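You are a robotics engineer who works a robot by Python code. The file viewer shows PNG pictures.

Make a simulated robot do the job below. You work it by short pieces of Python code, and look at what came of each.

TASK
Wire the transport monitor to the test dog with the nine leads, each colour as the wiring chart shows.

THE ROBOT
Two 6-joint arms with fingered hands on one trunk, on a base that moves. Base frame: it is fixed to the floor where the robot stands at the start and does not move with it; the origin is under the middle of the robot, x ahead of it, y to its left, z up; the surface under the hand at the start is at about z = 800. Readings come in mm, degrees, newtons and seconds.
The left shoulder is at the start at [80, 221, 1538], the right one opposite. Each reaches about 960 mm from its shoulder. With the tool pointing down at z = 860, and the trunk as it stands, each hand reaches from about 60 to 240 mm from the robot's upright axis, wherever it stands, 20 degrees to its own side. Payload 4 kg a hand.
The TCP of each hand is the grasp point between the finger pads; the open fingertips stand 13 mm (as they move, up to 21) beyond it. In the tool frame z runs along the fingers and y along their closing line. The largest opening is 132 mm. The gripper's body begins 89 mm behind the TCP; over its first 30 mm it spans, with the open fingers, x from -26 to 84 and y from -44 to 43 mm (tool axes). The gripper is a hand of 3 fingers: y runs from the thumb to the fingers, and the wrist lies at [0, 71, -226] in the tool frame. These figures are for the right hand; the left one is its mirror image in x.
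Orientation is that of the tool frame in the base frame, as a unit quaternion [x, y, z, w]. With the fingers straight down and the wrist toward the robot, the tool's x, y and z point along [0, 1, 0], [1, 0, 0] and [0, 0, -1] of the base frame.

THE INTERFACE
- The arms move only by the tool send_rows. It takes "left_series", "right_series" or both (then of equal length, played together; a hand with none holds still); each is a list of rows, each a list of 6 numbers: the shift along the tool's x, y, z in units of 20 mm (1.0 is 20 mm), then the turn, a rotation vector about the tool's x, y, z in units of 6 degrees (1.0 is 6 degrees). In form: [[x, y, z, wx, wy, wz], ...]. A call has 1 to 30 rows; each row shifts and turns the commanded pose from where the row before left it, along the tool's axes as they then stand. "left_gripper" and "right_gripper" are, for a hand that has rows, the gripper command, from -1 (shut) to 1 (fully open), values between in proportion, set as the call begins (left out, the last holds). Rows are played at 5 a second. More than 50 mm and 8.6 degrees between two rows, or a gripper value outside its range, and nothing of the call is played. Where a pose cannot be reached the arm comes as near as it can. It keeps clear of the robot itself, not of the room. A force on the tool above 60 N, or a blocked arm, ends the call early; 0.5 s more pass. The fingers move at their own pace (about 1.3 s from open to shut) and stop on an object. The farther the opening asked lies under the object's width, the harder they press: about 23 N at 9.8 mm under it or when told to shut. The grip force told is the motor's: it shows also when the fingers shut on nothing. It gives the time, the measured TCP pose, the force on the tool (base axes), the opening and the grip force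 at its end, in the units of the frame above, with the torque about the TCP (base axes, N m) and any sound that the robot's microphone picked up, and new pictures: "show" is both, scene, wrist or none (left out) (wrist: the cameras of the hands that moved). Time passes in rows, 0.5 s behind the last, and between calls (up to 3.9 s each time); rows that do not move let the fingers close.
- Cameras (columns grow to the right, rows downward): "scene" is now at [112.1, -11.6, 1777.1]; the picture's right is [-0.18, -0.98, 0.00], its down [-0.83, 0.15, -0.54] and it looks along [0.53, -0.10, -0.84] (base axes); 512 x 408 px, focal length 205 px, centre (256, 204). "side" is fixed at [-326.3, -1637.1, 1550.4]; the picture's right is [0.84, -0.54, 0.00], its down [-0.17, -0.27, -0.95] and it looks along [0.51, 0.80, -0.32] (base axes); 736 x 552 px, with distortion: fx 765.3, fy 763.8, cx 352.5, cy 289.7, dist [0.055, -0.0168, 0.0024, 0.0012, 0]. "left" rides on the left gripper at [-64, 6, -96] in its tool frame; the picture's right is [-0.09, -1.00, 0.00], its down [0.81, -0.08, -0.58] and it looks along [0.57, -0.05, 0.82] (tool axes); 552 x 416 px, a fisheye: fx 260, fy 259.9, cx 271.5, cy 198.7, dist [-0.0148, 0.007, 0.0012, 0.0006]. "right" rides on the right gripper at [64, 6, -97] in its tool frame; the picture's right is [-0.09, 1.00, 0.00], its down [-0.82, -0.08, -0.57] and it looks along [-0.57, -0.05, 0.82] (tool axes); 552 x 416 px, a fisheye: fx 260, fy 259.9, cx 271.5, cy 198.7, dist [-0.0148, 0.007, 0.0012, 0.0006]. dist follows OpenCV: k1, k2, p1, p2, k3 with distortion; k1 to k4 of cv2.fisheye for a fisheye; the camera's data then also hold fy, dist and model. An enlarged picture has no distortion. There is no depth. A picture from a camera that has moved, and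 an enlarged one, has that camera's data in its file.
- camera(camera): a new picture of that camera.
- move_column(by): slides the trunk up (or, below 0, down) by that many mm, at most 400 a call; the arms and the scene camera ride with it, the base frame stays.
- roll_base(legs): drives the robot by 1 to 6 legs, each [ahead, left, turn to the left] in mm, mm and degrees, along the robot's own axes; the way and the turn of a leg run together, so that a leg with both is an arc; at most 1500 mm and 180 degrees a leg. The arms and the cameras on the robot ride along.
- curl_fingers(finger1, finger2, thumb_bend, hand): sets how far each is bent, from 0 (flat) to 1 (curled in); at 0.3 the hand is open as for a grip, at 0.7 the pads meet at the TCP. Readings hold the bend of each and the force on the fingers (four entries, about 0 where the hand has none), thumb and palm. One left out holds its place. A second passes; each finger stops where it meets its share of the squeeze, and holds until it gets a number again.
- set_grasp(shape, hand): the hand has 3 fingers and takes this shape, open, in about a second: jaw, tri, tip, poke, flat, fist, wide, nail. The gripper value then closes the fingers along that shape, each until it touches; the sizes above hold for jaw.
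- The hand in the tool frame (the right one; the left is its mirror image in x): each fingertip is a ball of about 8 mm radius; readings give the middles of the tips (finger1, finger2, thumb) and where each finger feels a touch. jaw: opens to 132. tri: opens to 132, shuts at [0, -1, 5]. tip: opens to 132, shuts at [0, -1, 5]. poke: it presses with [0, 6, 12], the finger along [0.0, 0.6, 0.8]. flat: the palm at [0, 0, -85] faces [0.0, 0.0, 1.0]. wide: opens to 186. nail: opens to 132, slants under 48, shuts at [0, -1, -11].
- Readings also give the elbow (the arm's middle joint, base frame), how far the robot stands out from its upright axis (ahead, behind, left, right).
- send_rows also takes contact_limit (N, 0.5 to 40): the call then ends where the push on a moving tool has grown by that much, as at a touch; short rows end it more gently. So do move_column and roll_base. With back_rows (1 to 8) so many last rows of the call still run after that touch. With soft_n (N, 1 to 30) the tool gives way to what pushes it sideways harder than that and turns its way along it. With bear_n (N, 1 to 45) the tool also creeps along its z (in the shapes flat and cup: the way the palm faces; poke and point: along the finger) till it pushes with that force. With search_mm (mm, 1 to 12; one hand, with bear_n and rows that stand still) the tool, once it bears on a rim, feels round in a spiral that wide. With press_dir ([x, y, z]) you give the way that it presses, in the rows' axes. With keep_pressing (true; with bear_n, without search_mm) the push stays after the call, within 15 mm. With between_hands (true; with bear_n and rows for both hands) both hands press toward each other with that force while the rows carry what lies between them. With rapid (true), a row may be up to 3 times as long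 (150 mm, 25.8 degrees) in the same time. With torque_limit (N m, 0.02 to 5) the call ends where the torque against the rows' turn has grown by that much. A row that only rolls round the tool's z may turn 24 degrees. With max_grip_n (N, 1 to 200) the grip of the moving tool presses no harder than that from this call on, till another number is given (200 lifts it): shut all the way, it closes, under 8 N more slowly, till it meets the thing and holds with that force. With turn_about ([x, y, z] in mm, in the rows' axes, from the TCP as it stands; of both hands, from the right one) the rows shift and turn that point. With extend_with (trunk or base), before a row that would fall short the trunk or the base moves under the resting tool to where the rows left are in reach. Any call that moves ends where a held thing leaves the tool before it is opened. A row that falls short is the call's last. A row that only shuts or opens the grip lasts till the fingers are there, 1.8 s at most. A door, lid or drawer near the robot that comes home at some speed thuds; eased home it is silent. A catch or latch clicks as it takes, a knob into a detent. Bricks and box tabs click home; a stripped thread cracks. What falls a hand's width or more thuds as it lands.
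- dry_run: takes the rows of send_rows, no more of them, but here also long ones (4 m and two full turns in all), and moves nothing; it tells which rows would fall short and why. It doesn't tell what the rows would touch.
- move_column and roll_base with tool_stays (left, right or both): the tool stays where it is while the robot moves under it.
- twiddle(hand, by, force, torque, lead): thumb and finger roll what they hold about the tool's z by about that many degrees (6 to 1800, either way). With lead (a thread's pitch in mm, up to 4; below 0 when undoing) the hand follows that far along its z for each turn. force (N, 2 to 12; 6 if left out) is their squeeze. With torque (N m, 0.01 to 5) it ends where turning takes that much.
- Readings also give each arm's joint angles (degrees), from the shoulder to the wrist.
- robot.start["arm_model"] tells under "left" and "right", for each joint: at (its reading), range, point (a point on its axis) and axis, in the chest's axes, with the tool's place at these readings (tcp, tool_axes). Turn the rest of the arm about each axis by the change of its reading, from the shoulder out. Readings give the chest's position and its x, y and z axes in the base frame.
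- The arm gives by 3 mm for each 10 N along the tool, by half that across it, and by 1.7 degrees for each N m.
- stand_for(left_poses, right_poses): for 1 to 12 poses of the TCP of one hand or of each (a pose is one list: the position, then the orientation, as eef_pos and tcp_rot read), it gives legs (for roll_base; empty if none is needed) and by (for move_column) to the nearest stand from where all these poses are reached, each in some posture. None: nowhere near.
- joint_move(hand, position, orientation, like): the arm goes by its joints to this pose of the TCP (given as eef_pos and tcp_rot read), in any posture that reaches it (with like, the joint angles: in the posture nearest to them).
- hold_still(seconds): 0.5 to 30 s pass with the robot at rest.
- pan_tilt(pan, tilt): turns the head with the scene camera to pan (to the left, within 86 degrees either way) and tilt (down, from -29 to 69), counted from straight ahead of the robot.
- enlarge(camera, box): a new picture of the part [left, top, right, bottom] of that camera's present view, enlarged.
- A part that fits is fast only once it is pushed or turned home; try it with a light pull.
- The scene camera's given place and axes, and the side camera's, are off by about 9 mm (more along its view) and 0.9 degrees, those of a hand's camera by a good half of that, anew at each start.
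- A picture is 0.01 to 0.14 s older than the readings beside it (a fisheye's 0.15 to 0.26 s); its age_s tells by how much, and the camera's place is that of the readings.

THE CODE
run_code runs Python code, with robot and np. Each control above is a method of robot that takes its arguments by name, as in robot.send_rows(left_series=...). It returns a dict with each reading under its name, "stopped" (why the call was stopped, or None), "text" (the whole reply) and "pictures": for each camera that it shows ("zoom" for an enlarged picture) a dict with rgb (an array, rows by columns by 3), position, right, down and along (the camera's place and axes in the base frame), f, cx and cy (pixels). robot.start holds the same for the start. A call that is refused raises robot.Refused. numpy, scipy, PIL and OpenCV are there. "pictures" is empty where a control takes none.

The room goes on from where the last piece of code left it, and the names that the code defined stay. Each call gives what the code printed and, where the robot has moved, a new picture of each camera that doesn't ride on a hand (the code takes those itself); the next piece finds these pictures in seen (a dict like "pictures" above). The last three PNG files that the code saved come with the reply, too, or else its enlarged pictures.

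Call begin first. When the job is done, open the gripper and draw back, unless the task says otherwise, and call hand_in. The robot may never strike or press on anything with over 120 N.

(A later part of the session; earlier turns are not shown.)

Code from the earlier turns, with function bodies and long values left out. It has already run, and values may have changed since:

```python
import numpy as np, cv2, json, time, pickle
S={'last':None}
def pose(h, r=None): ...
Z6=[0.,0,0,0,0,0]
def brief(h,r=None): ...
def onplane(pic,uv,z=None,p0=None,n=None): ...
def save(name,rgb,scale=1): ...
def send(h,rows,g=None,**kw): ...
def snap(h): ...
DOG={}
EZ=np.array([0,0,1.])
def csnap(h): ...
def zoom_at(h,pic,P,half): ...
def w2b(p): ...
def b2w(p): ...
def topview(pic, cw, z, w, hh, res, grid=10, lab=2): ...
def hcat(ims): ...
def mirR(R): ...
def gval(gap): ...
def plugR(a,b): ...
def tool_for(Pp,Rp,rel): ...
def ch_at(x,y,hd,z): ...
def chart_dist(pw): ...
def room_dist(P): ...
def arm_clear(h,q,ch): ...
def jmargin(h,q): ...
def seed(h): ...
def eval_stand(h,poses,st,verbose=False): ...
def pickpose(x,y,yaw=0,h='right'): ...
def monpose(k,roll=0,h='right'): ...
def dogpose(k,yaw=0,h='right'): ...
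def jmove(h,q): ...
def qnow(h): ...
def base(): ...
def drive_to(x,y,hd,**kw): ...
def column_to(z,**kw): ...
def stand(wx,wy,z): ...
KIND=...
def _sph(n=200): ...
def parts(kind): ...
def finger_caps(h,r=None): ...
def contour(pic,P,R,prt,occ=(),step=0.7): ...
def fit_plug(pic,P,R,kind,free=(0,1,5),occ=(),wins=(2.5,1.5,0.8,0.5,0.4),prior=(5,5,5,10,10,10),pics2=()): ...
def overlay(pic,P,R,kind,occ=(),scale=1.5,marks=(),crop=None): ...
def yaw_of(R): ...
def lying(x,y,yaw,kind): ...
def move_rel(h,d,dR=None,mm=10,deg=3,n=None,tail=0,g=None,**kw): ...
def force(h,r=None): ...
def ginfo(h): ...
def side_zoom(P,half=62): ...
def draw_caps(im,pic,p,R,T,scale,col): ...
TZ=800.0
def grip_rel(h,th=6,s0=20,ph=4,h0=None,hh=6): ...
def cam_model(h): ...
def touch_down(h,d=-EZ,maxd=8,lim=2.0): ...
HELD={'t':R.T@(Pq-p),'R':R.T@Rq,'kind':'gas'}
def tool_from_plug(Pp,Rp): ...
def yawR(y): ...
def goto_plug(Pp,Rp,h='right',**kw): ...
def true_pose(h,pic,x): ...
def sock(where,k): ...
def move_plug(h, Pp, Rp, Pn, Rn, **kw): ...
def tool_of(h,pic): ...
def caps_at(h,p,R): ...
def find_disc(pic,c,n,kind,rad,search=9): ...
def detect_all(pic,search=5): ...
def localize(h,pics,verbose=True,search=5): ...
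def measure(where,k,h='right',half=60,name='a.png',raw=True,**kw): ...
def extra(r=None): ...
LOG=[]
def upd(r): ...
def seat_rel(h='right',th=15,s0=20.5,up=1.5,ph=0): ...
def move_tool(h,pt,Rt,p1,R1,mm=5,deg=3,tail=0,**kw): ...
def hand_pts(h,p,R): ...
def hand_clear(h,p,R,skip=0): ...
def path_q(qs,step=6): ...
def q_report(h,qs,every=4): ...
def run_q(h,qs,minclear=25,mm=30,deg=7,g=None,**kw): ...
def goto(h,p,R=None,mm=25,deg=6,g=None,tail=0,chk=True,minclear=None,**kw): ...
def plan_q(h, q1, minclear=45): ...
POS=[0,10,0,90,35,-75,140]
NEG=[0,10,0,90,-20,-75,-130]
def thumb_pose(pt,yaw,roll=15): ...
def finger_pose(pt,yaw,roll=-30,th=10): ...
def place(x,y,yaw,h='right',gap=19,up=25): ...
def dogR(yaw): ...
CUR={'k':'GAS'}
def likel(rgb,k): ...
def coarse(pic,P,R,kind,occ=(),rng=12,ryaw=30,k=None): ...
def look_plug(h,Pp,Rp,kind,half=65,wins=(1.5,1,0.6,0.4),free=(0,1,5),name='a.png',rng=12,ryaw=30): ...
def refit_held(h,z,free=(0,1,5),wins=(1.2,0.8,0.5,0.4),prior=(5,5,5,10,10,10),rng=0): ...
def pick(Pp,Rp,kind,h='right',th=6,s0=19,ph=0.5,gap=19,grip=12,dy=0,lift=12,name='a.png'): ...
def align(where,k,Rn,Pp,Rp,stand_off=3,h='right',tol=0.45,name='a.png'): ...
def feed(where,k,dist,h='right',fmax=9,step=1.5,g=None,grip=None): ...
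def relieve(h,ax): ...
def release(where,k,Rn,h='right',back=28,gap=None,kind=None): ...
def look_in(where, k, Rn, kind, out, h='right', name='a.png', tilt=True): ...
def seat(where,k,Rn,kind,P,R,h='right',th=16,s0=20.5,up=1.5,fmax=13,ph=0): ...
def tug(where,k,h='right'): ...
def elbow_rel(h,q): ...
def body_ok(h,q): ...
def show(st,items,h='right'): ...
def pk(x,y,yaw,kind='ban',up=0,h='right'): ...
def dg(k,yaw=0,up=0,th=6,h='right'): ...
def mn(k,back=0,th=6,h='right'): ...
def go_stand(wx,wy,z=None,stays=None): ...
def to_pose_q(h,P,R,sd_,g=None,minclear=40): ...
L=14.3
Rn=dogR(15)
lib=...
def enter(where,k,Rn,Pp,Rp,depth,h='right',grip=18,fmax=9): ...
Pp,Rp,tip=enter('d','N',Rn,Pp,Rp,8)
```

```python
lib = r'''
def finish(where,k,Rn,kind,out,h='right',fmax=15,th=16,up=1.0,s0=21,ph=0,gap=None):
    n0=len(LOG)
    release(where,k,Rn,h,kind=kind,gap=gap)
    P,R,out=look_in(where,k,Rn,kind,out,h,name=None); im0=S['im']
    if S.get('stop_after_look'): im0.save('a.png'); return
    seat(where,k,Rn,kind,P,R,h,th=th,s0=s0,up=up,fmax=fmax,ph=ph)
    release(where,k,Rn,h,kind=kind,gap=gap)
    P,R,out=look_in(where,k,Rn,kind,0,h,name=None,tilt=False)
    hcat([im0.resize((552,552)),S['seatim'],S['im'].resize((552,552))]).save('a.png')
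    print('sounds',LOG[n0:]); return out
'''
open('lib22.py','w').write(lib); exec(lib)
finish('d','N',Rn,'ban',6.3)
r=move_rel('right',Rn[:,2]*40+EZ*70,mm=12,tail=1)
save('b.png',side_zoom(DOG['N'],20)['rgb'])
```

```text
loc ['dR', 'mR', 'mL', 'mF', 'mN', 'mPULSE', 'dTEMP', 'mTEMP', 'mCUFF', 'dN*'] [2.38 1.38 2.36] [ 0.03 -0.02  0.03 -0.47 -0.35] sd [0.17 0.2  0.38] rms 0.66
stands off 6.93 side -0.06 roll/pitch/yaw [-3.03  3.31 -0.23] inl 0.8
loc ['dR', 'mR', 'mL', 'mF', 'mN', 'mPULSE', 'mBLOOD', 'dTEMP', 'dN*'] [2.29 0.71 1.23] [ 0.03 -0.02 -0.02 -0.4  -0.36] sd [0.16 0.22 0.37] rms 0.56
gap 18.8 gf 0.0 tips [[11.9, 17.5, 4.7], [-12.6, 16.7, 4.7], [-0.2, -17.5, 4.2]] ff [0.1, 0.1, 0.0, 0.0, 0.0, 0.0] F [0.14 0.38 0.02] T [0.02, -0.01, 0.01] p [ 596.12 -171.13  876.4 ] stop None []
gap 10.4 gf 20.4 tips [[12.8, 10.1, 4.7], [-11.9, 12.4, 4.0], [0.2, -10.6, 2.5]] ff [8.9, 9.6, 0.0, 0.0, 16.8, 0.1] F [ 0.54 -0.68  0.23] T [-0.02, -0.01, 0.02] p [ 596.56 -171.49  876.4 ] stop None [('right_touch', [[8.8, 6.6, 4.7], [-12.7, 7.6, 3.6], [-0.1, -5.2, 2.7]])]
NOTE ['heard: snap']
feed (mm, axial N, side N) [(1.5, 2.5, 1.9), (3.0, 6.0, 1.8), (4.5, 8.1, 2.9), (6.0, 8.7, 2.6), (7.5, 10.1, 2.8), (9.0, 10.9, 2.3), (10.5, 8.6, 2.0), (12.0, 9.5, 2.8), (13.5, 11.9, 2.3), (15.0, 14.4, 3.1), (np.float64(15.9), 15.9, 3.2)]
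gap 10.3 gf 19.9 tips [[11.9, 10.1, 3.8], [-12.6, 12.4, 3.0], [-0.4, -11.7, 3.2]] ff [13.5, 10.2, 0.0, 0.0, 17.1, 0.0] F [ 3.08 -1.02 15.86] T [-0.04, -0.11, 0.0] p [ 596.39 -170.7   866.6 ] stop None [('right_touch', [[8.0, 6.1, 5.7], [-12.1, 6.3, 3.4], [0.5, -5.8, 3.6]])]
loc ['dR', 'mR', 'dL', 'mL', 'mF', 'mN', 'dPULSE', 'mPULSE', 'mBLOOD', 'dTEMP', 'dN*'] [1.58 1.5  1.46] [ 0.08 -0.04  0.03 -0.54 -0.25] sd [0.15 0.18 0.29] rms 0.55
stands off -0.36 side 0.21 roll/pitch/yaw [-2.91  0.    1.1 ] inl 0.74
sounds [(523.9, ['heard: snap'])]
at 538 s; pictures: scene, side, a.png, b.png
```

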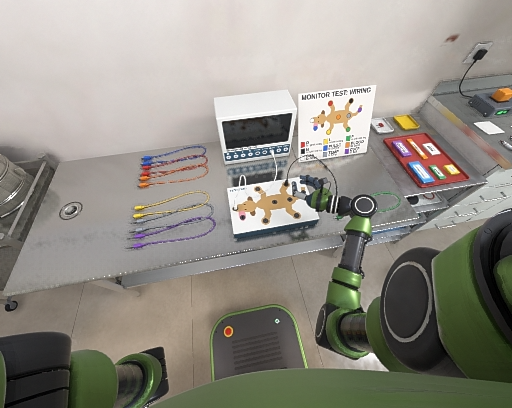

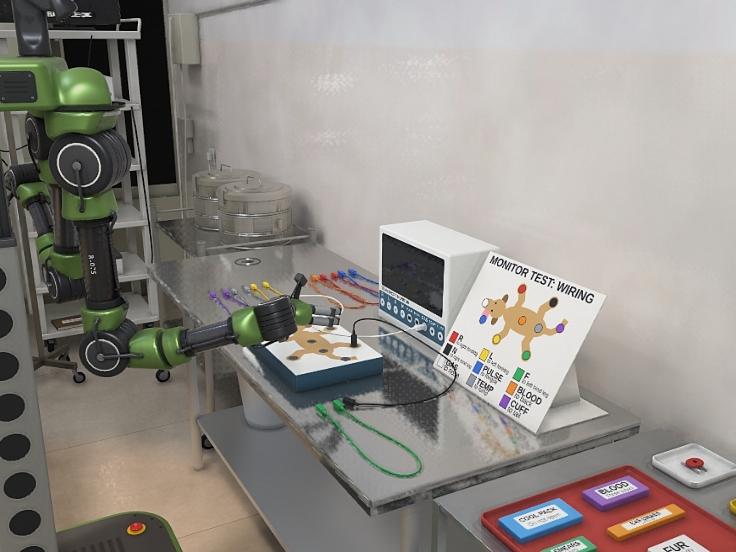

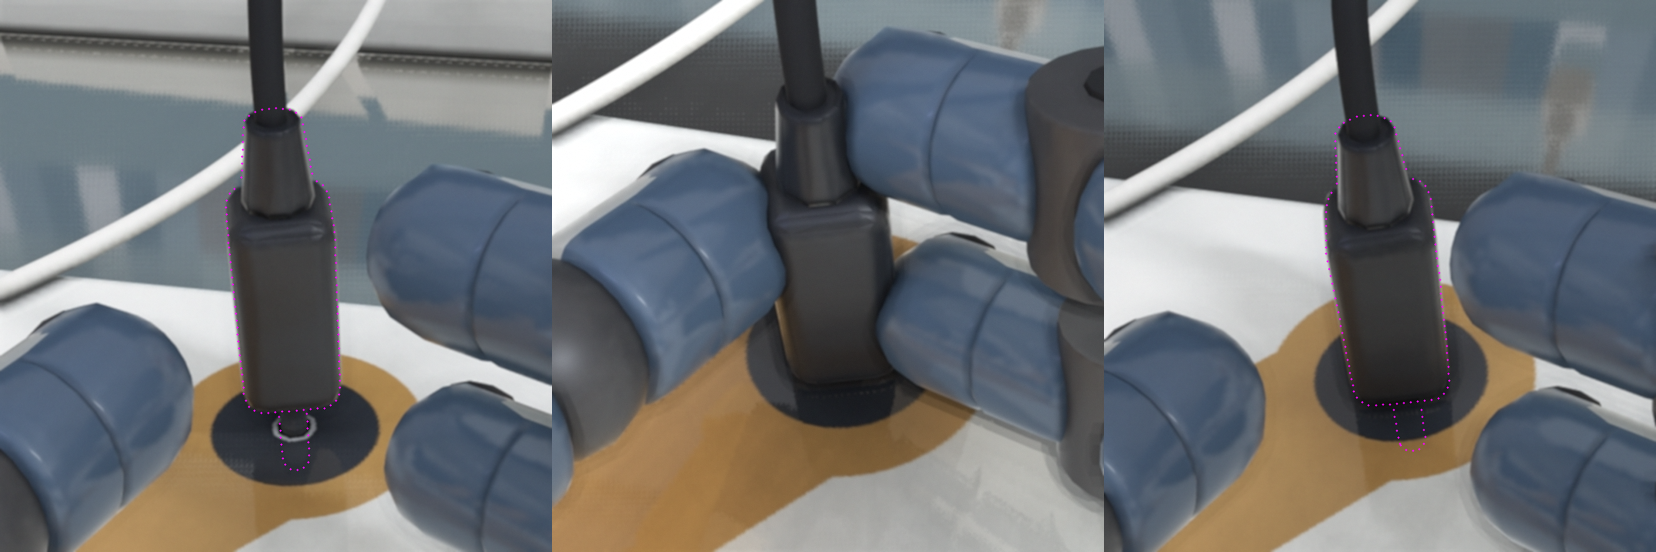

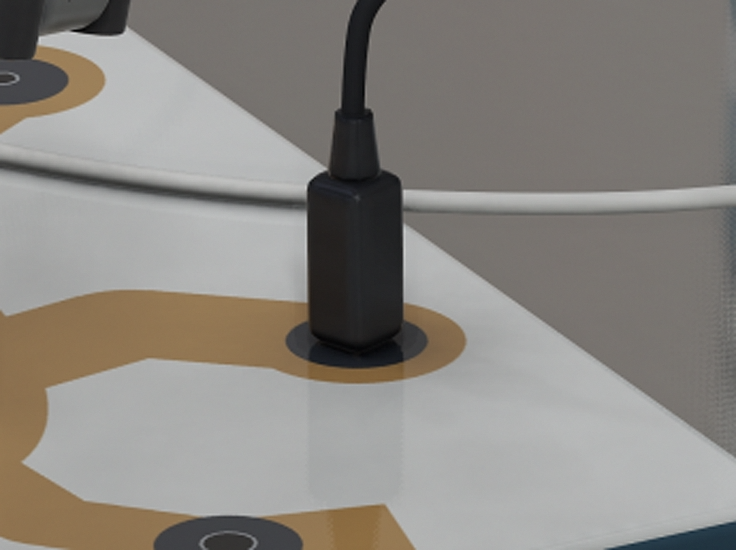

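```python
r=move_rel('right',EZ*50,mm=15)
go_stand(30,-330,1350,stays=None) if False else None
show((30,-330,1350),[('pick',pk(495,-341,100),NEG),('pick up',pk(495,-341,100,up=160),NEG)])
p,R=pose('right'); print(b2w(p))
r=goto('right',w2b([560,-80,1020]),R,mm=15)
go_stand(20,-330,1350)
to_pose_q('right',*pk(495,-341,90,up=170),NEG,g=gval(19),minclear=60)
r=goto('right',*pk(495,-351,90,up=60),tail=2)
Pp,Rp=look_plug('right',*lying(495,-341,90,'ban'),'ban',name=None,ryaw=45)
hcat([topview(S['z'],(490,-355),806,90,90,0.125,5),S['im']]).save('a.png')
```

```text
stand (30, -330, 1350)
    pick [ -26.   -2.  109.   -6.  -68. -162.] err 0.1 margin 10 arm 176 body 88
    pick up [ -26.    9.  126.   -5.  -95. -165.] err 0.0 margin 7 arm 180 body 150
[ 528.36 -187.04  996.1 ]
base [-12.9, -333.8, -5.3] None
chest [-8.4, -331.4, 1347.1] None
plan clear 143
q [ -27.5   11.3    0.   125.5  -13.   -98.3 -157. ] min clear 143
plug [ 488.09 -340.84  806.  ] yaw 115.0 score 0.43 inl 0.67 171 cam-eef [-0.14  0.92  0.24]
at 558 s; pictures: scene, side, a.png
```

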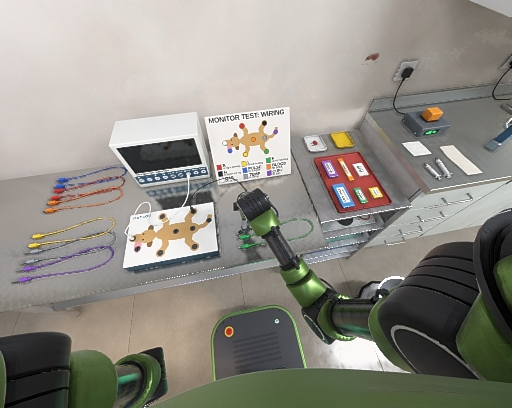

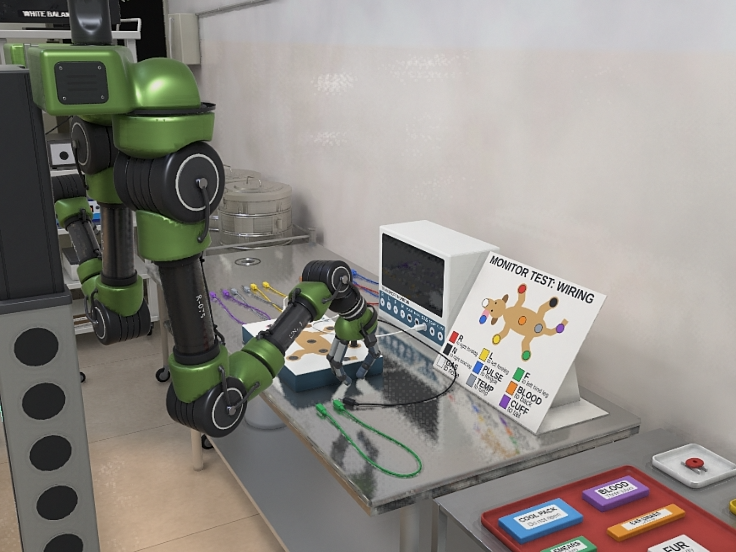

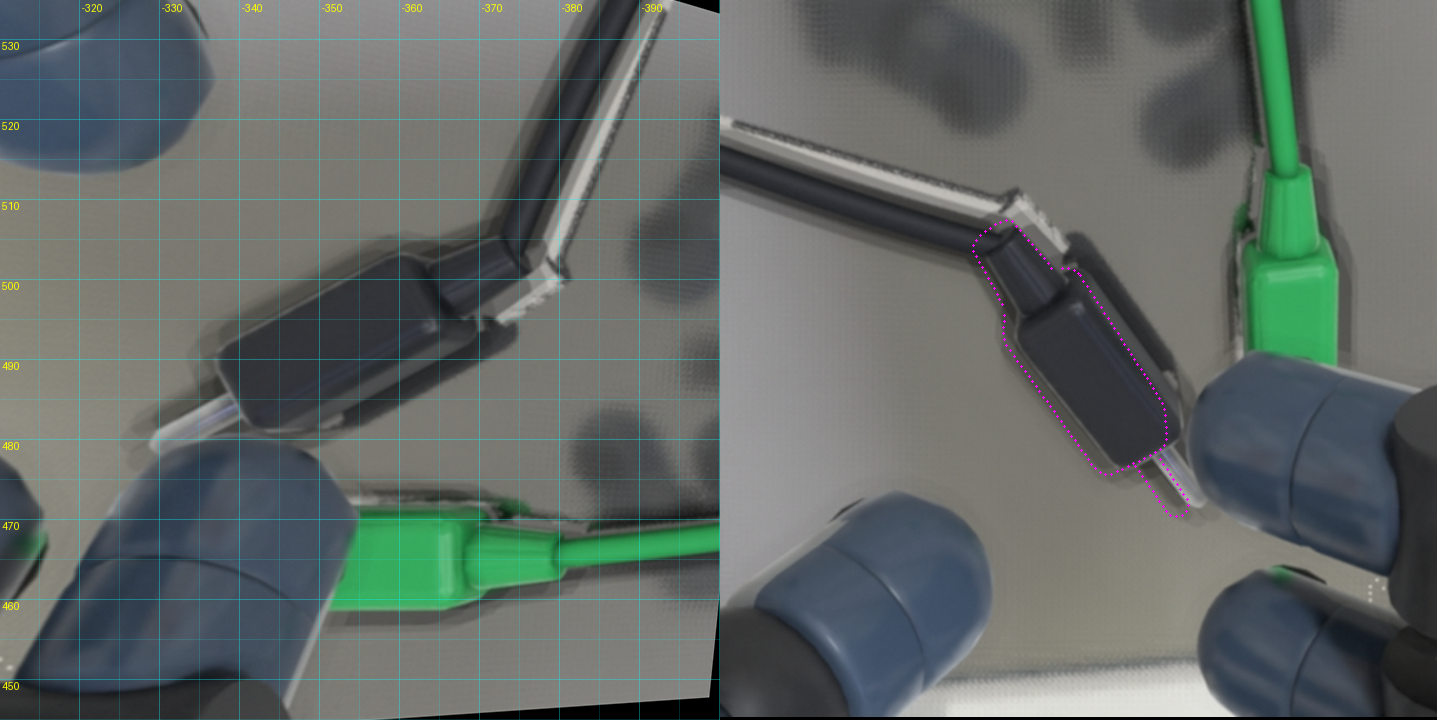

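```python
lib = r'''
def thumb_push(pts,yaw=90,roll=20,gap=40,h='right',ref=None):
    R=yawR(yaw)@grip_rel(h,th=0,ph=roll)[1]; tip=np.array([0,-(gap/2+9),4.0])
    P=lambda xy,z: w2b([xy[0],xy[1],z])-R@tip
    goto(h,P(pts[0],TZ+45),R,g=gval(gap),mm=10,deg=5,tail=2)
    z=zoom_at(h,cam_model(h),w2b([pts[0][0],pts[0][1],TZ+6]),60); pt,Rt=tool_of(h,z)
    move_tool(h,pt,Rt,P(pts[0],TZ+24),R); move_rel(h,-EZ*9,mm=2,contact_limit=3)
    touch_down(h); ginfo(h); hgt=(pose(h)[0]+R@tip)[2]-TZ
    if hgt>14.5: move_rel(h,EZ*25); raise Exception(f'thumb stopped {hgt:.1f} above the bench')
    move_rel(h,EZ*1.2)
    for a,b in zip(pts[:-1],pts[1:]):
        r=move_rel(h,w2b([b[0]-a[0],b[1]-a[1],0]),mm=3,contact_limit=5)
        if r['stopped']: print('stopped',r['stopped']); break
    move_rel(h,EZ*30,mm=6)
def survey(x,y,yaw,kind,hyaw=None,up=55,rng=16,ryaw=45,h='right'):
    P,R=pk(x,y,yaw if hyaw is None else hyaw,kind,up=up,h=h)
    goto(h,P-(R[:,2]*[1,1,0])*0-yawR(yaw if hyaw is None else hyaw)[:,0]*12,R,g=gval(26),tail=2)
    Pp,Rp=look_plug(h,*lying(x,y,yaw,kind),kind,name=None,ryaw=ryaw,rng=rng,half=75)
    c=b2w(Pp-Rp[:,0]*14); hcat([topview(S['z'],(c[0],c[1]),806,108,108,0.15,5),S['im']]).save('a.png')
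    return Pp,Rp
'''
open('lib23.py','w').write(lib); exec(lib)
thumb_push([(481.5,-375),(481.5,-359),(505,-347)])
Pp,Rp=survey(512,-332,100,'ban',hyaw=90)
```

```text
gap 39.3 gf 0.0 tips [[11.7, 28.9, 6.2], [-11.8, 27.6, 5.9], [0.0, -29.4, 3.4]] ff [0.1, 0.0, 0.0, 0.1, 1.0, 0.1] F [0.3  0.12 1.16] T [0.0, -0.04, -0.01] p [ 454.06 -375.99  824.1 ] stop None [('right_touch', [None, None, [0.2, -31.3, 14.5]])]
plug [ 500.95 -320.14  806.  ] yaw 135.7 score 0.47 inl 0.71 171 cam-eef [-0.19  1.56  1.76]
at 574 s; pictures: scene, side, a.png
```

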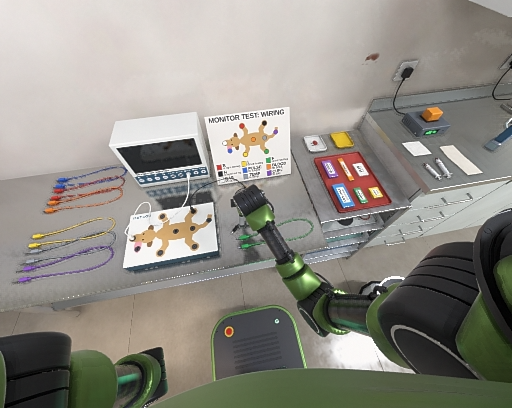

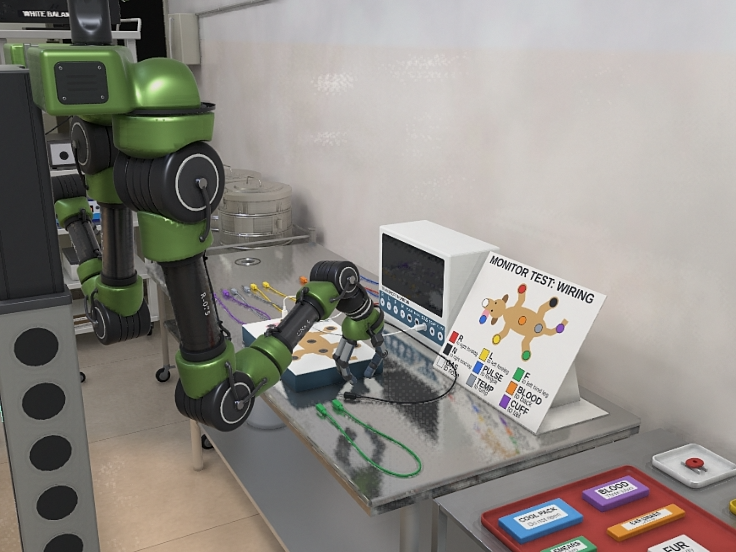

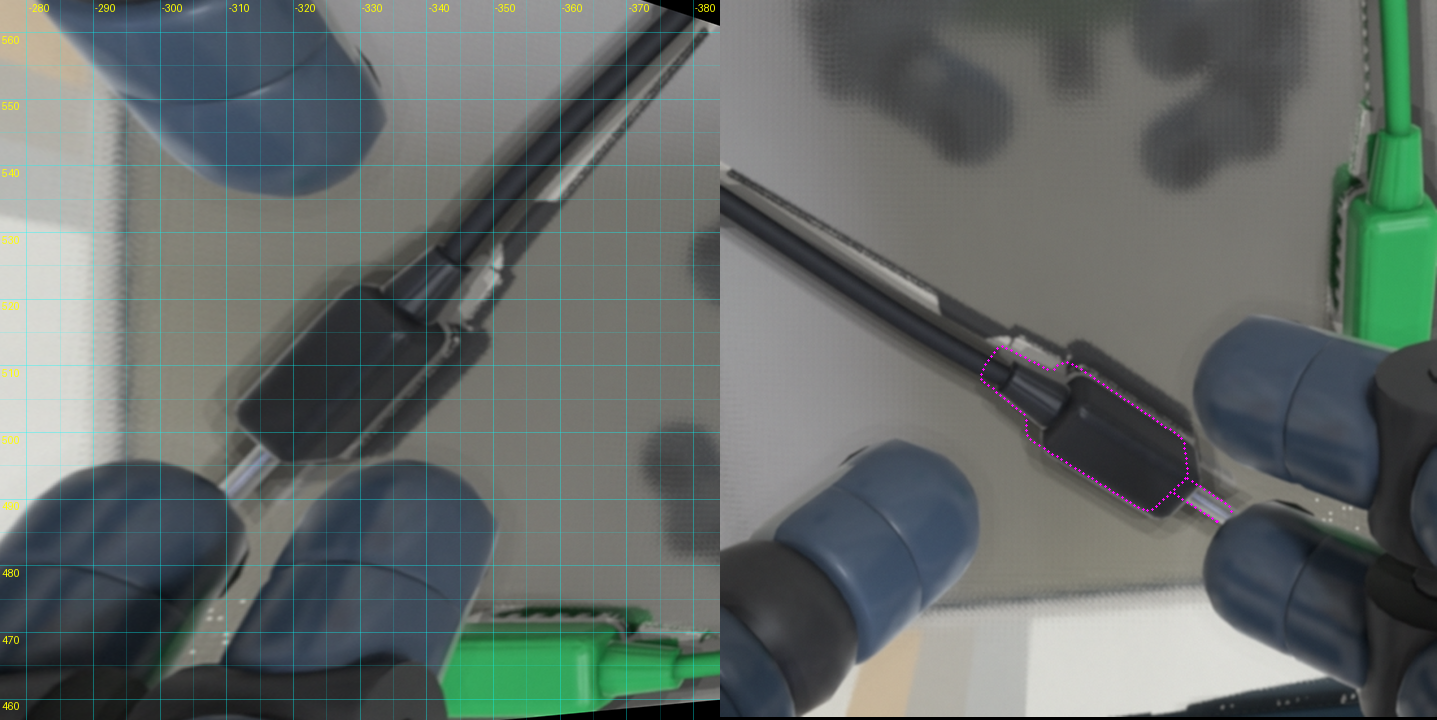

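```python
src=open('lib17.py').read(); a=src.index('def likel'); b=src.index('def coarse')
exec(src[a:b].replace("np.clip((90-lab[...,0])/35,0,1)*np.exp(-np.hypot(lab[...,1]-129,lab[...,2]-124)/15)","np.clip((74-lab[...,0])/16,0,1)*np.exp(-np.hypot(lab[...,1]-129,lab[...,2]-124)/20)"))
f=open('lib16.py').read().split('def pick')[0].replace("np.where(J==2,0.4,1)","np.where(J==2,0.9,1)").replace("cv2.cvtColor(p['rgb'],cv2.COLOR_RGB2LAB).astype(np.float32)*np.array([0.6,1.3,1.3],np.float32)","np.dstack([cv2.cvtColor(p['rgb'],cv2.COLOR_RGB2LAB).astype(np.float32)*np.array([0.6,1.3,1.3],np.float32),30*likel(p['rgb'],CUR['k'])]).astype(np.float32)")
open('lib24.py','w').write(f); exec(f)
Pp,Rp=look_plug('right',Pp,Rp,'ban',name='b.png')
lib = r'''
def straighten(Pp,Rp,kind,hyaw,to=None,gap=32,h='right'):
    c=Pp-Rp[:,0]*14; Rh=yawR(hyaw); P,R=tool_for(c+Rh[:,0]*14,Rh,grip_rel(h,th=0,s0=14,ph=-1.5,hh=KIND[kind]['h']/2))
    goto(h,P+EZ*24,R,g=gval(gap),mm=10,deg=5,tail=2)
    z=zoom_at(h,cam_model(h),c,60); pt,Rt=tool_of(h,z); move_tool(h,pt,Rt,P+EZ*13,R); move_rel(h,-EZ*10,mm=2,contact_limit=3); touch_down(h); ginfo(h)
    if pose(h)[0][2]-P[2]>3.2: move_rel(h,EZ*20); raise Exception('touched something else than the bench')
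    move_rel(h,EZ*0.5); send(h,[Z6]*8,g=-1,max_grip_n=6); ginfo(h)
    HELD.update(kind=kind); rel=grip_rel(h,th=0,s0=14,ph=-1.5,hh=KIND[kind]['h']/2); HELD['R']=rel[1].T; HELD['t']=-rel[1].T@rel[0]
    if to is not None:
        move_rel(h,EZ*5,mm=2); return place(*to)
    send(h,[Z6]*3,g=gval(22)); move_rel(h,EZ*25,mm=5); return c+Rh[:,0]*14,Rh
'''
open('lib25.py','w').write(lib); exec(lib)
Pp,Rp=straighten(Pp,Rp,'ban',100,to=(545,-335,90))
Pp,Rp=survey(540,-333,95,'ban',hyaw=90)
```

```text
plug [ 499.04 -318.3   806.  ] yaw 135.7 score 0.65 inl 0.83 162 cam-eef [-0.19  1.56  1.76]
gap 32.1 gf 0.0 tips [[12.1, 23.4, 5.9], [-12.0, 24.6, 4.7], [-0.5, -24.5, 4.3]] ff [2.0, 0.2, 0.2, 0.1, 0.1, 0.0] F [0.13 0.12 1.35] T [-0.01, 0.09, 0.02] p [ 509.62 -328.63  816.2 ] stop None [('right_touch', [[11.7, 23.2, 14.5], None, None])]
gap 7.7 gf 5.8 tips [[12.6, 10.9, 5.2], [-11.9, 14.0, 5.1], [0.6, -11.5, 4.3]] ff [3.2, 2.9, 0.1, 0.1, 5.5, 0.0] F [-0.19 -0.05  1.61] T [0.01, 0.03, 0.03] p [ 509.51 -327.44  815.2 ] stop None [('right_touch', [[10.3, 5.8, 5.7], [-7.7, 9.3, 6.1], [2.3, -6.5, 3.8]])]
plug [ 543.21 -339.84  806.  ] yaw 107.0 score 0.64 inl 0.75 172 cam-eef [-0.61  1.07 -0.28]
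at 594 s; pictures: scene, side, b.png, a.png
```

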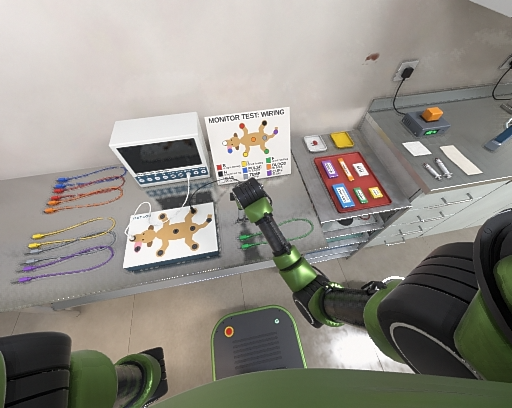

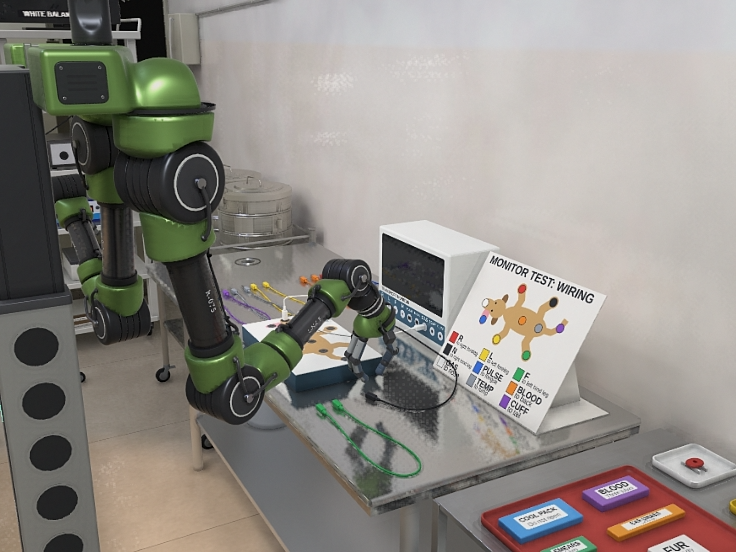

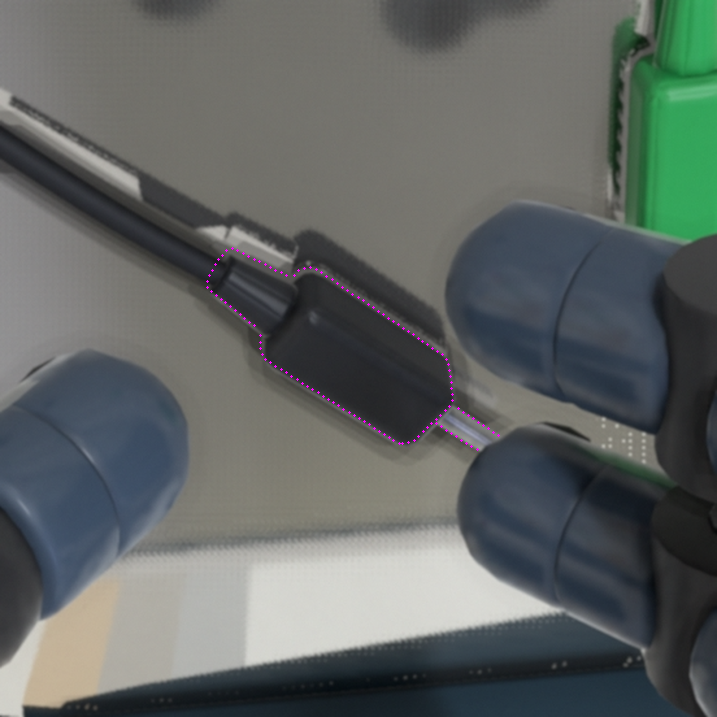

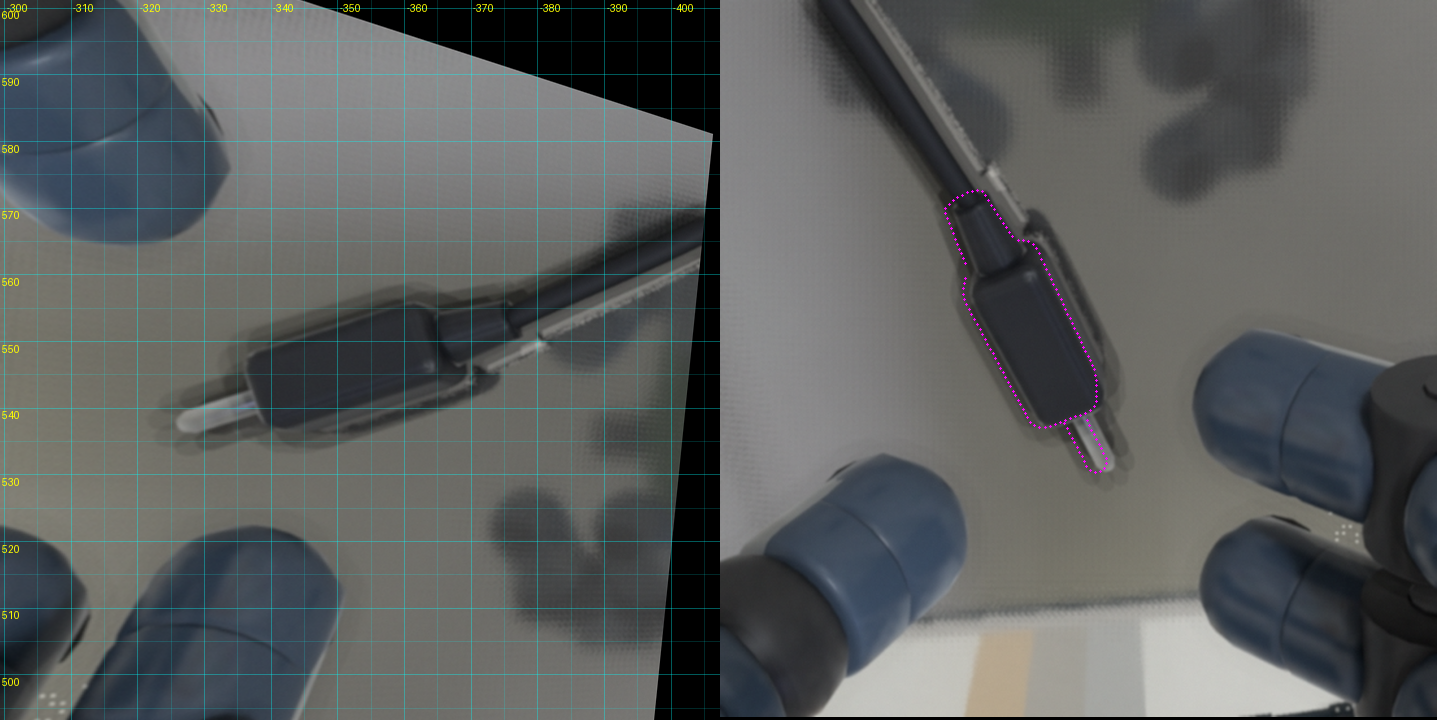

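```python
sc=seen['scene']
for zz in [0,300]: print(b2w(onplane(sc,(358,287),zz)),b2w(onplane(sc,(383,280),zz)))
print('trolley',b2w(onplane(sc,(327,226),750)),b2w(onplane(sc,(412,209),750)))
show((10,-420,1350),[('pick',pk(543,-340,107),NEG),('pick up',pk(543,-340,107,up=60),NEG)])
go_stand(10,-420,stays='right')
pick(Pp,Rp,'ban',name='b.png')
```

```text
[  297.7  -1134.99     0.  ] [  310.58 -1339.94    -0.  ]
[ 265.37 -985.6   300.  ] [  275.81 -1151.8    300.  ]
trolley [ 487.22 -739.3   750.  ] [  501.14 -1173.44   750.  ]
stand (10, -420, 1350)
    pick [ -31.   14.   90.   -5.  -64. -163.] err 0.0 margin 9 arm 167 body 175
    pick up [ -31.   16.   97.   -4.  -74. -164.] err 0.0 margin 8 arm 181 body 185
base [-25.3, -419.0, -5.1] None
plug [ 541.6  -343.22  806.  ] yaw 107.4 score 0.69 inl 0.78 167 cam-eef [-1.5   0.2  -0.93]
gap 18.7 gf 0.1 tips [[12.1, 17.2, 4.9], [-12.3, 18.3, 5.2], [-0.4, -18.6, 4.3]] ff [0.6, 0.0, 0.0, 0.0, 0.0, 0.0] F [0.53 0.2  1.03] T [-0.02, -0.01, 0.01] p [ 548.1  -360.88  817.1 ] stop None [('right_touch', [[15.4, 15.9, 14.1], None, None])]
gap 7.5 gf 8.7 tips [[12.1, 11.3, 4.8], [-12.4, 12.0, 4.8], [0.5, -11.9, 3.9]] ff [3.4, 4.6, 0.1, 0.1, 8.1, 0.0] F [-0.15 -0.1   0.67] T [-0.02, -0.04, 0.01] p [ 548.1  -360.88  817.  ] stop None [('right_touch', [[9.0, 7.1, 6.3], [-10.3, 5.9, 5.8], [-0.9, -5.3, 4.4]])]
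held t [-20.    -1.74  11.94] axis [-0.99 -0.13  0.1 ] moved [-1.68 -1.99  0.16] inl 0.82 90
gap 7.5 gf 8.1 tips [[12.1, 11.3, 4.8], [-12.4, 12.0, 4.8], [0.5, -11.9, 3.9]] ff [3.4, 4.5, 0.1, 0.0, 7.9, 0.0] F [0.06 0.05 0.09] T [0.0, 0.0, 0.01] p [ 547.56 -361.63  826.2 ] stop None [('right_touch', [[8.7, 7.0, 5.9], [-10.5, 6.6, 5.1], [-1.0, -5.1, 4.2]])]
held t [-20.04  -1.82  11.94] axis [-0.99 -0.13  0.1 ] moved [-0.04 -0.08  0.  ] inl 0.84 89
at 606 s; pictures: scene, side, b.png
```

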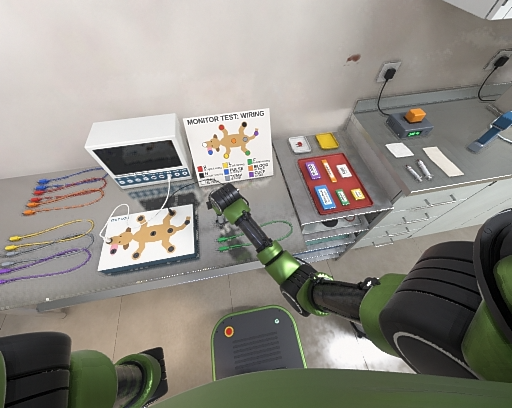

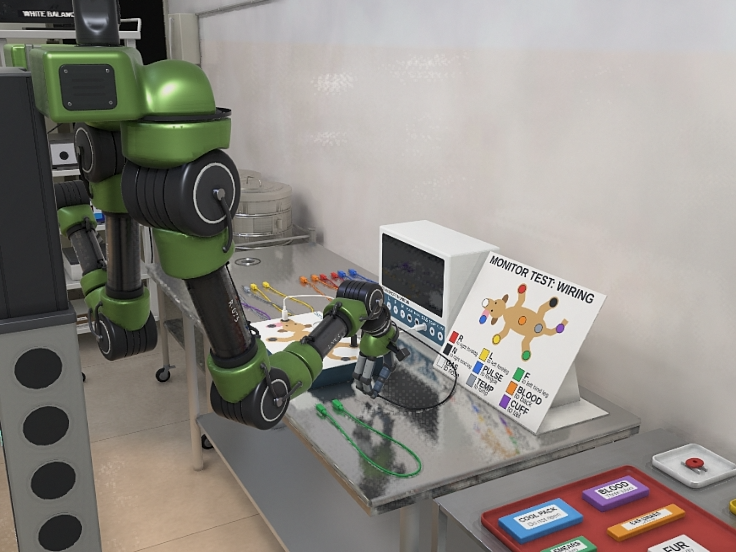

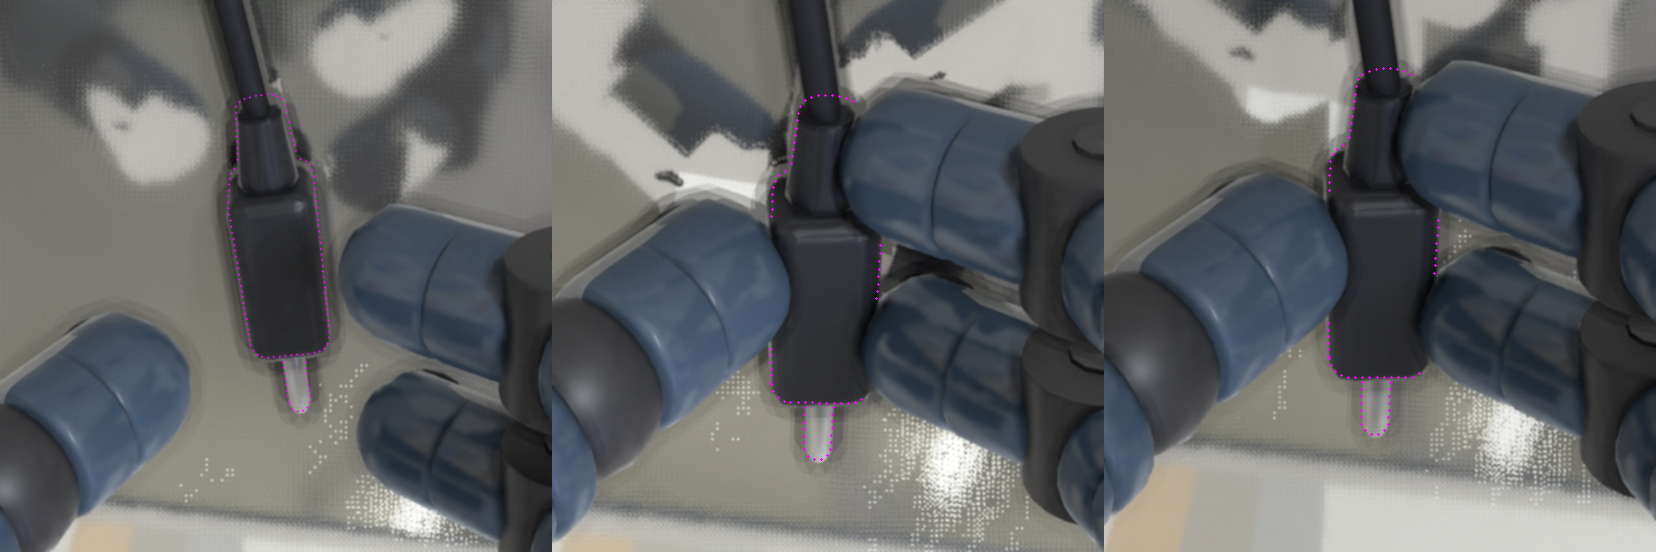

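```python
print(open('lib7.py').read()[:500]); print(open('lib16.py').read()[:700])
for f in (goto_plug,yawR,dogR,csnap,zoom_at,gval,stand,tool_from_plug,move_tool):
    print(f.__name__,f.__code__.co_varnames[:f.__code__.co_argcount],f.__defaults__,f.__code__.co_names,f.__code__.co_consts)
sc=robot.camera(camera='scene')['pictures']['scene']
hcat([topview(sc,(620,-150),800,1000,600,1.0,50,2)]).save('a.png')
save('b.png',snap('right'),1) if False else None
```

```text
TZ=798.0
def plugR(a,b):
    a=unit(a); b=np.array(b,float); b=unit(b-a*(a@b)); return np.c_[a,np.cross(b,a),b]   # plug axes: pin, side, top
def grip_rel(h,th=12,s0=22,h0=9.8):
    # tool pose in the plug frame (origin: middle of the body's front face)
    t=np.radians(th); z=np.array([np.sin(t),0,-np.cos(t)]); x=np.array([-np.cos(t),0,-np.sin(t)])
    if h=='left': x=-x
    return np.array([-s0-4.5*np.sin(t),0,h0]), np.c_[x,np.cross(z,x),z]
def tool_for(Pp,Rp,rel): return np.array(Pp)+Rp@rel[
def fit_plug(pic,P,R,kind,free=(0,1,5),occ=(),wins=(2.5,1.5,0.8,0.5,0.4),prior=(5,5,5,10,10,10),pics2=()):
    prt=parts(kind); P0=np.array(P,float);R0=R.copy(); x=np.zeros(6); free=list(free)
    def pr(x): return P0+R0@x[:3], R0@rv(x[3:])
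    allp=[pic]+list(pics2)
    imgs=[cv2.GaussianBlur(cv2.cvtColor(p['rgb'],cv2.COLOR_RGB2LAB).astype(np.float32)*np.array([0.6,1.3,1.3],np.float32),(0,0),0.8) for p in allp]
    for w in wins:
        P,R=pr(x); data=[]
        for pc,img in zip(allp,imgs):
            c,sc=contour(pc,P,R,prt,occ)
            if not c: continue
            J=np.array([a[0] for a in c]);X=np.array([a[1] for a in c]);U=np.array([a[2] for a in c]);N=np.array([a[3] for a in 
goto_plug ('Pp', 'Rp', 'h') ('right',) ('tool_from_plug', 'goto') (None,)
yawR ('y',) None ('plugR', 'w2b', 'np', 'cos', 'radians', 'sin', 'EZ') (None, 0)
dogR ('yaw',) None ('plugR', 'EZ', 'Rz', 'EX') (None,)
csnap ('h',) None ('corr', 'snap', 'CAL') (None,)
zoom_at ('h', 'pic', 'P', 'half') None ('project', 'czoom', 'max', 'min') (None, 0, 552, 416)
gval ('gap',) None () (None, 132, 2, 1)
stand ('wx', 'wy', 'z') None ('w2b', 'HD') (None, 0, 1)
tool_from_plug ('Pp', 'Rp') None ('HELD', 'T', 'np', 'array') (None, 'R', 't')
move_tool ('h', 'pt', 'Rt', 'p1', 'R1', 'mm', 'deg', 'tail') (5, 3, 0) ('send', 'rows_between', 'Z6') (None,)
at 606 s; pictures: a.png
```

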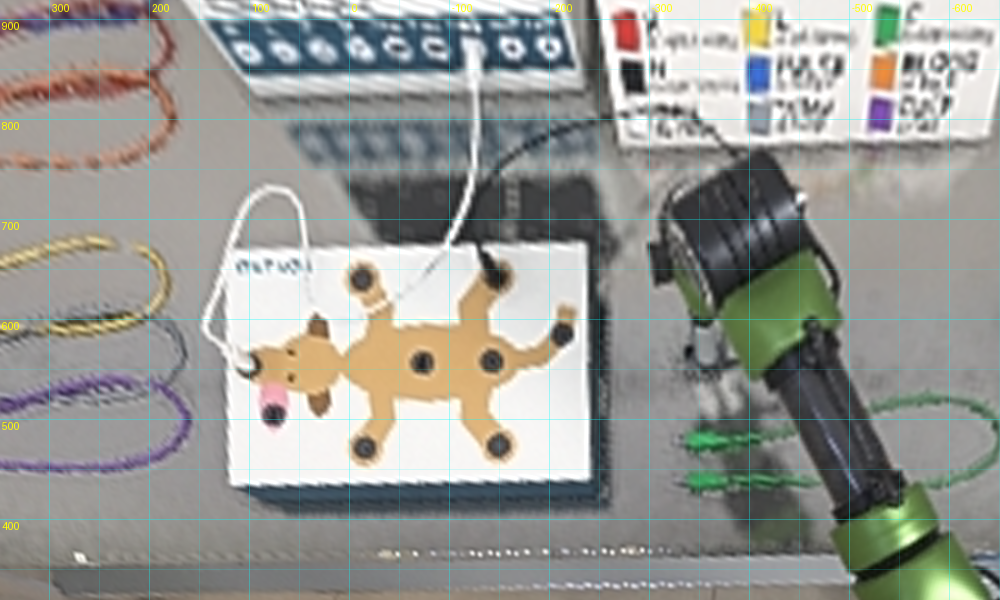

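```python
h='right'
z=side_zoom(w2b([600,-300,880]),110); save('a.png',z['rgb'],1.4)
print(HELD, CUR, L)
def tp(x,y,z,yaw): return tool_from_plug(w2b([x,y,z]),yawR(yaw))
show((10,-420,1350),[('a',tp(640,-320,850,75),NEG),('b',tp(690,-270,890,45),NEG)])
show((30,-100,1350),[('b',tp(690,-270,890,45),NEG),('c',tp(720,-200,900,10),NEG),('d',tp(750,-50,900,0),NEG)])
show((40,200,1300),[('c',tp(720,-200,900,10),NEG),('d',tp(750,-50,900,0),NEG),('e',tp(780,-50,850,0),NEG),('f',tp(808,-50,850,0),NEG)])
```

```text
{'t': array([-20.04,  -1.82,  11.94]), 'R': array([[-0.99, -0.13, -0.1 ],
       [-0.13,  0.99,  0.01],
       [ 0.1 ,  0.02, -0.99]]), 'kind': 'ban'} {'k': 'N'} 14.3
stand (10, -420, 1350)
    a [ -31.   29.   75.  -21.  -69. -138.] err 0.0 margin 34 arm 188 body 249
    b [ -36.   47.   50.  -36.  -81. -103.] err 0.0 margin 25 arm 171 body 306
stand (30, -100, 1350)
    b [  -7.   22.   92.  -23.  -82. -137.] err 0.0 margin 33 arm 150 body 239
    c [ -18.   34.   75.  -40. -100.  -98.] err 0.0 margin 15 arm 129 body 293
    d [-30.  57.  31. -39. -98. -68.] err 0.2 margin 6 arm 95 body 357
stand (40, 200, 1300)
    c [  13.   32.   86.  -31.  -91. -127.] err 0.1 margin 24 arm 106 body 293
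    d [  -4.   37.   79.  -40. -102. -105.] err 0.1 margin 13 arm 95 body 318
    e [ -3.  40.  65. -39. -94. -99.] err 0.0 margin 21 arm 45 body 333
    f [ -3.  45.  54. -39. -90. -96.] err 0.0 margin 25 arm 19 body 358
at 606 s; pictures: a.png
```

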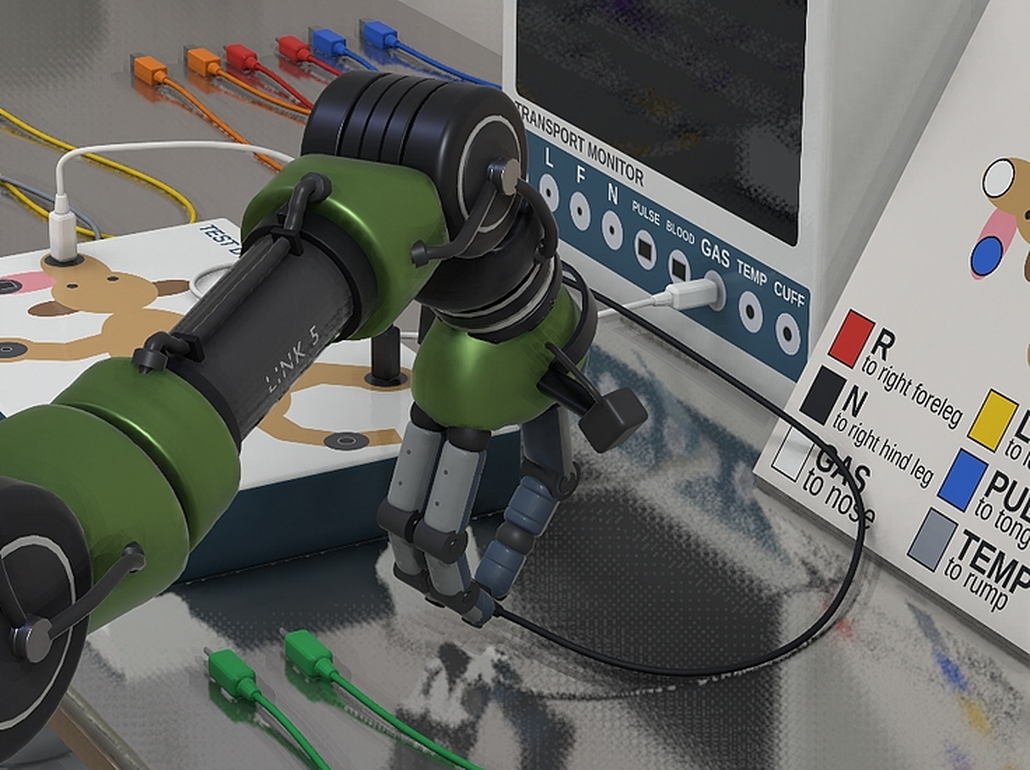

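```python
show((10,-420,1350),[('a',tp(540,-360,960,90),NEG),('a',tp(540,-350,960,65),NEG)])
show((20,-150,1350),[('b',tp(550,-80,960,65),NEG),('b',tp(600,-70,950,35),NEG),('c',tp(660,-60,940,10),NEG)])
show((40,150,1350),[('c',tp(660,-60,940,10),NEG),('c',tp(740,-50,900,0),NEG)])
show((40,150,1300),[('c',tp(660,-60,940,10),NEG),('c',tp(740,-50,900,0),NEG),('e',tp(780,-50,850,0),NEG),('f',tp(802,-50,850,0),NEG)])
show((40,250,1300),[('c',tp(660,-60,940,10),NEG),('c',tp(740,-50,900,0),NEG),('e',tp(780,-50,850,0),NEG),('f',tp(802,-50,850,0),NEG)])
```

```text
stand (10, -420, 1350)
    a [ -30.   19.  109.  -10.  -90. -158.] err 0.0 margin 14 arm 179 body 203
    a [ -36.   21.  108.  -28.  -97. -136.] err 0.0 margin 18 arm 184 body 200
stand (20, -150, 1350)
    b [ -36.   21.  108.  -28.  -97. -136.] err 0.0 margin 18 arm 179 body 200
    b [ -38.   29.   91.  -41. -106. -110.] err 0.0 margin 9 arm 176 body 238
    c [ -36.   43.   66.  -42. -112.  -84.] err 0.2 margin 3 arm 201 body 292
stand (40, 150, 1350)
    c [  -8.   22.  101.  -40. -106. -115.] err 0.0 margin 9 arm 143 body 240
    c [  -9.   34.   75.  -40. -101.  -98.] err 0.0 margin 14 arm 103 body 301
stand (40, 150, 1300)
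    c [  -8.   26.  105.  -41. -111. -120.] err 0.2 margin 4 arm 100 body 262
    c [  -9.   36.   80.  -42. -106. -102.] err 0.0 margin 9 arm 103 body 313
    e [ -8.  41.  63. -40. -96. -95.] err 0.0 margin 19 arm 45 body 335
    f [ -8.  45.  55. -40. -93. -92.] err 0.0 margin 22 arm 24 body 355
stand (40, 250, 1300)
    c [   4.   26.  105.  -36. -106. -127.] err 0.1 margin 9 arm 99 body 261
    c [   1.   35.   82.  -39. -101. -110.] err 0.1 margin 14 arm 103 body 311
    e [   1.   39.   65.  -38.  -91. -102.] err 0.1 margin 24 arm 45 body 333
    f [   1.   44.   57.  -38.  -88. -100.] err 0.0 margin 27 arm 24 body 352
at 606 s; pictures: none, as the robot has not moved
```

```python
goto_plug(w2b([540,-362,900]),yawR(92),mm=15,deg=4)
goto_plug(w2b([535,-350,955]),yawR(68),mm=15,deg=4,tail=1); ginfo(h)
z1=side_zoom(w2b([600,-300,900]),110)
go_stand(15,-170); ginfo(h)
z2=side_zoom(w2b([600,-150,900]),110)
hcat([z1['rgb'],z2['rgb']]).save('a.png')
```

```text
gap 7.5 gf 8.4 tips [[11.9, 10.8, 5.1], [-12.4, 12.0, 4.8], [0.5, -11.9, 3.9]] ff [3.4, 4.5, 0.1, 0.0, 7.9, 0.0] F [-0.21  0.08 -0.9 ] T [0.0, -0.01, 0.0] p [ 526.29 -372.03  964.  ] stop None [('right_touch', [[9.1, 6.9, 5.6], [-11.4, 6.1, 5.5], [-0.7, -5.2, 3.9]])]
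base [2.6, -166.2, -5.1] None
gap 6.4 gf 9.0 tips [[11.9, 10.8, 5.1], [-12.4, 12.0, 4.8], [0.5, -11.9, 3.9]] ff [3.3, 4.0, 0.1, 0.1, 7.1, 0.0] F [-0.33  0.27 -0.2 ] T [0.01, 0.01, -0.01] p [ 531.68 -117.68  965.3 ] stop None [('right_touch', [[9.0, 6.9, 5.4], [-11.1, 5.8, 4.8], [-0.4, -6.6, 5.3]])]
at 612 s; pictures: scene, side, a.png
```

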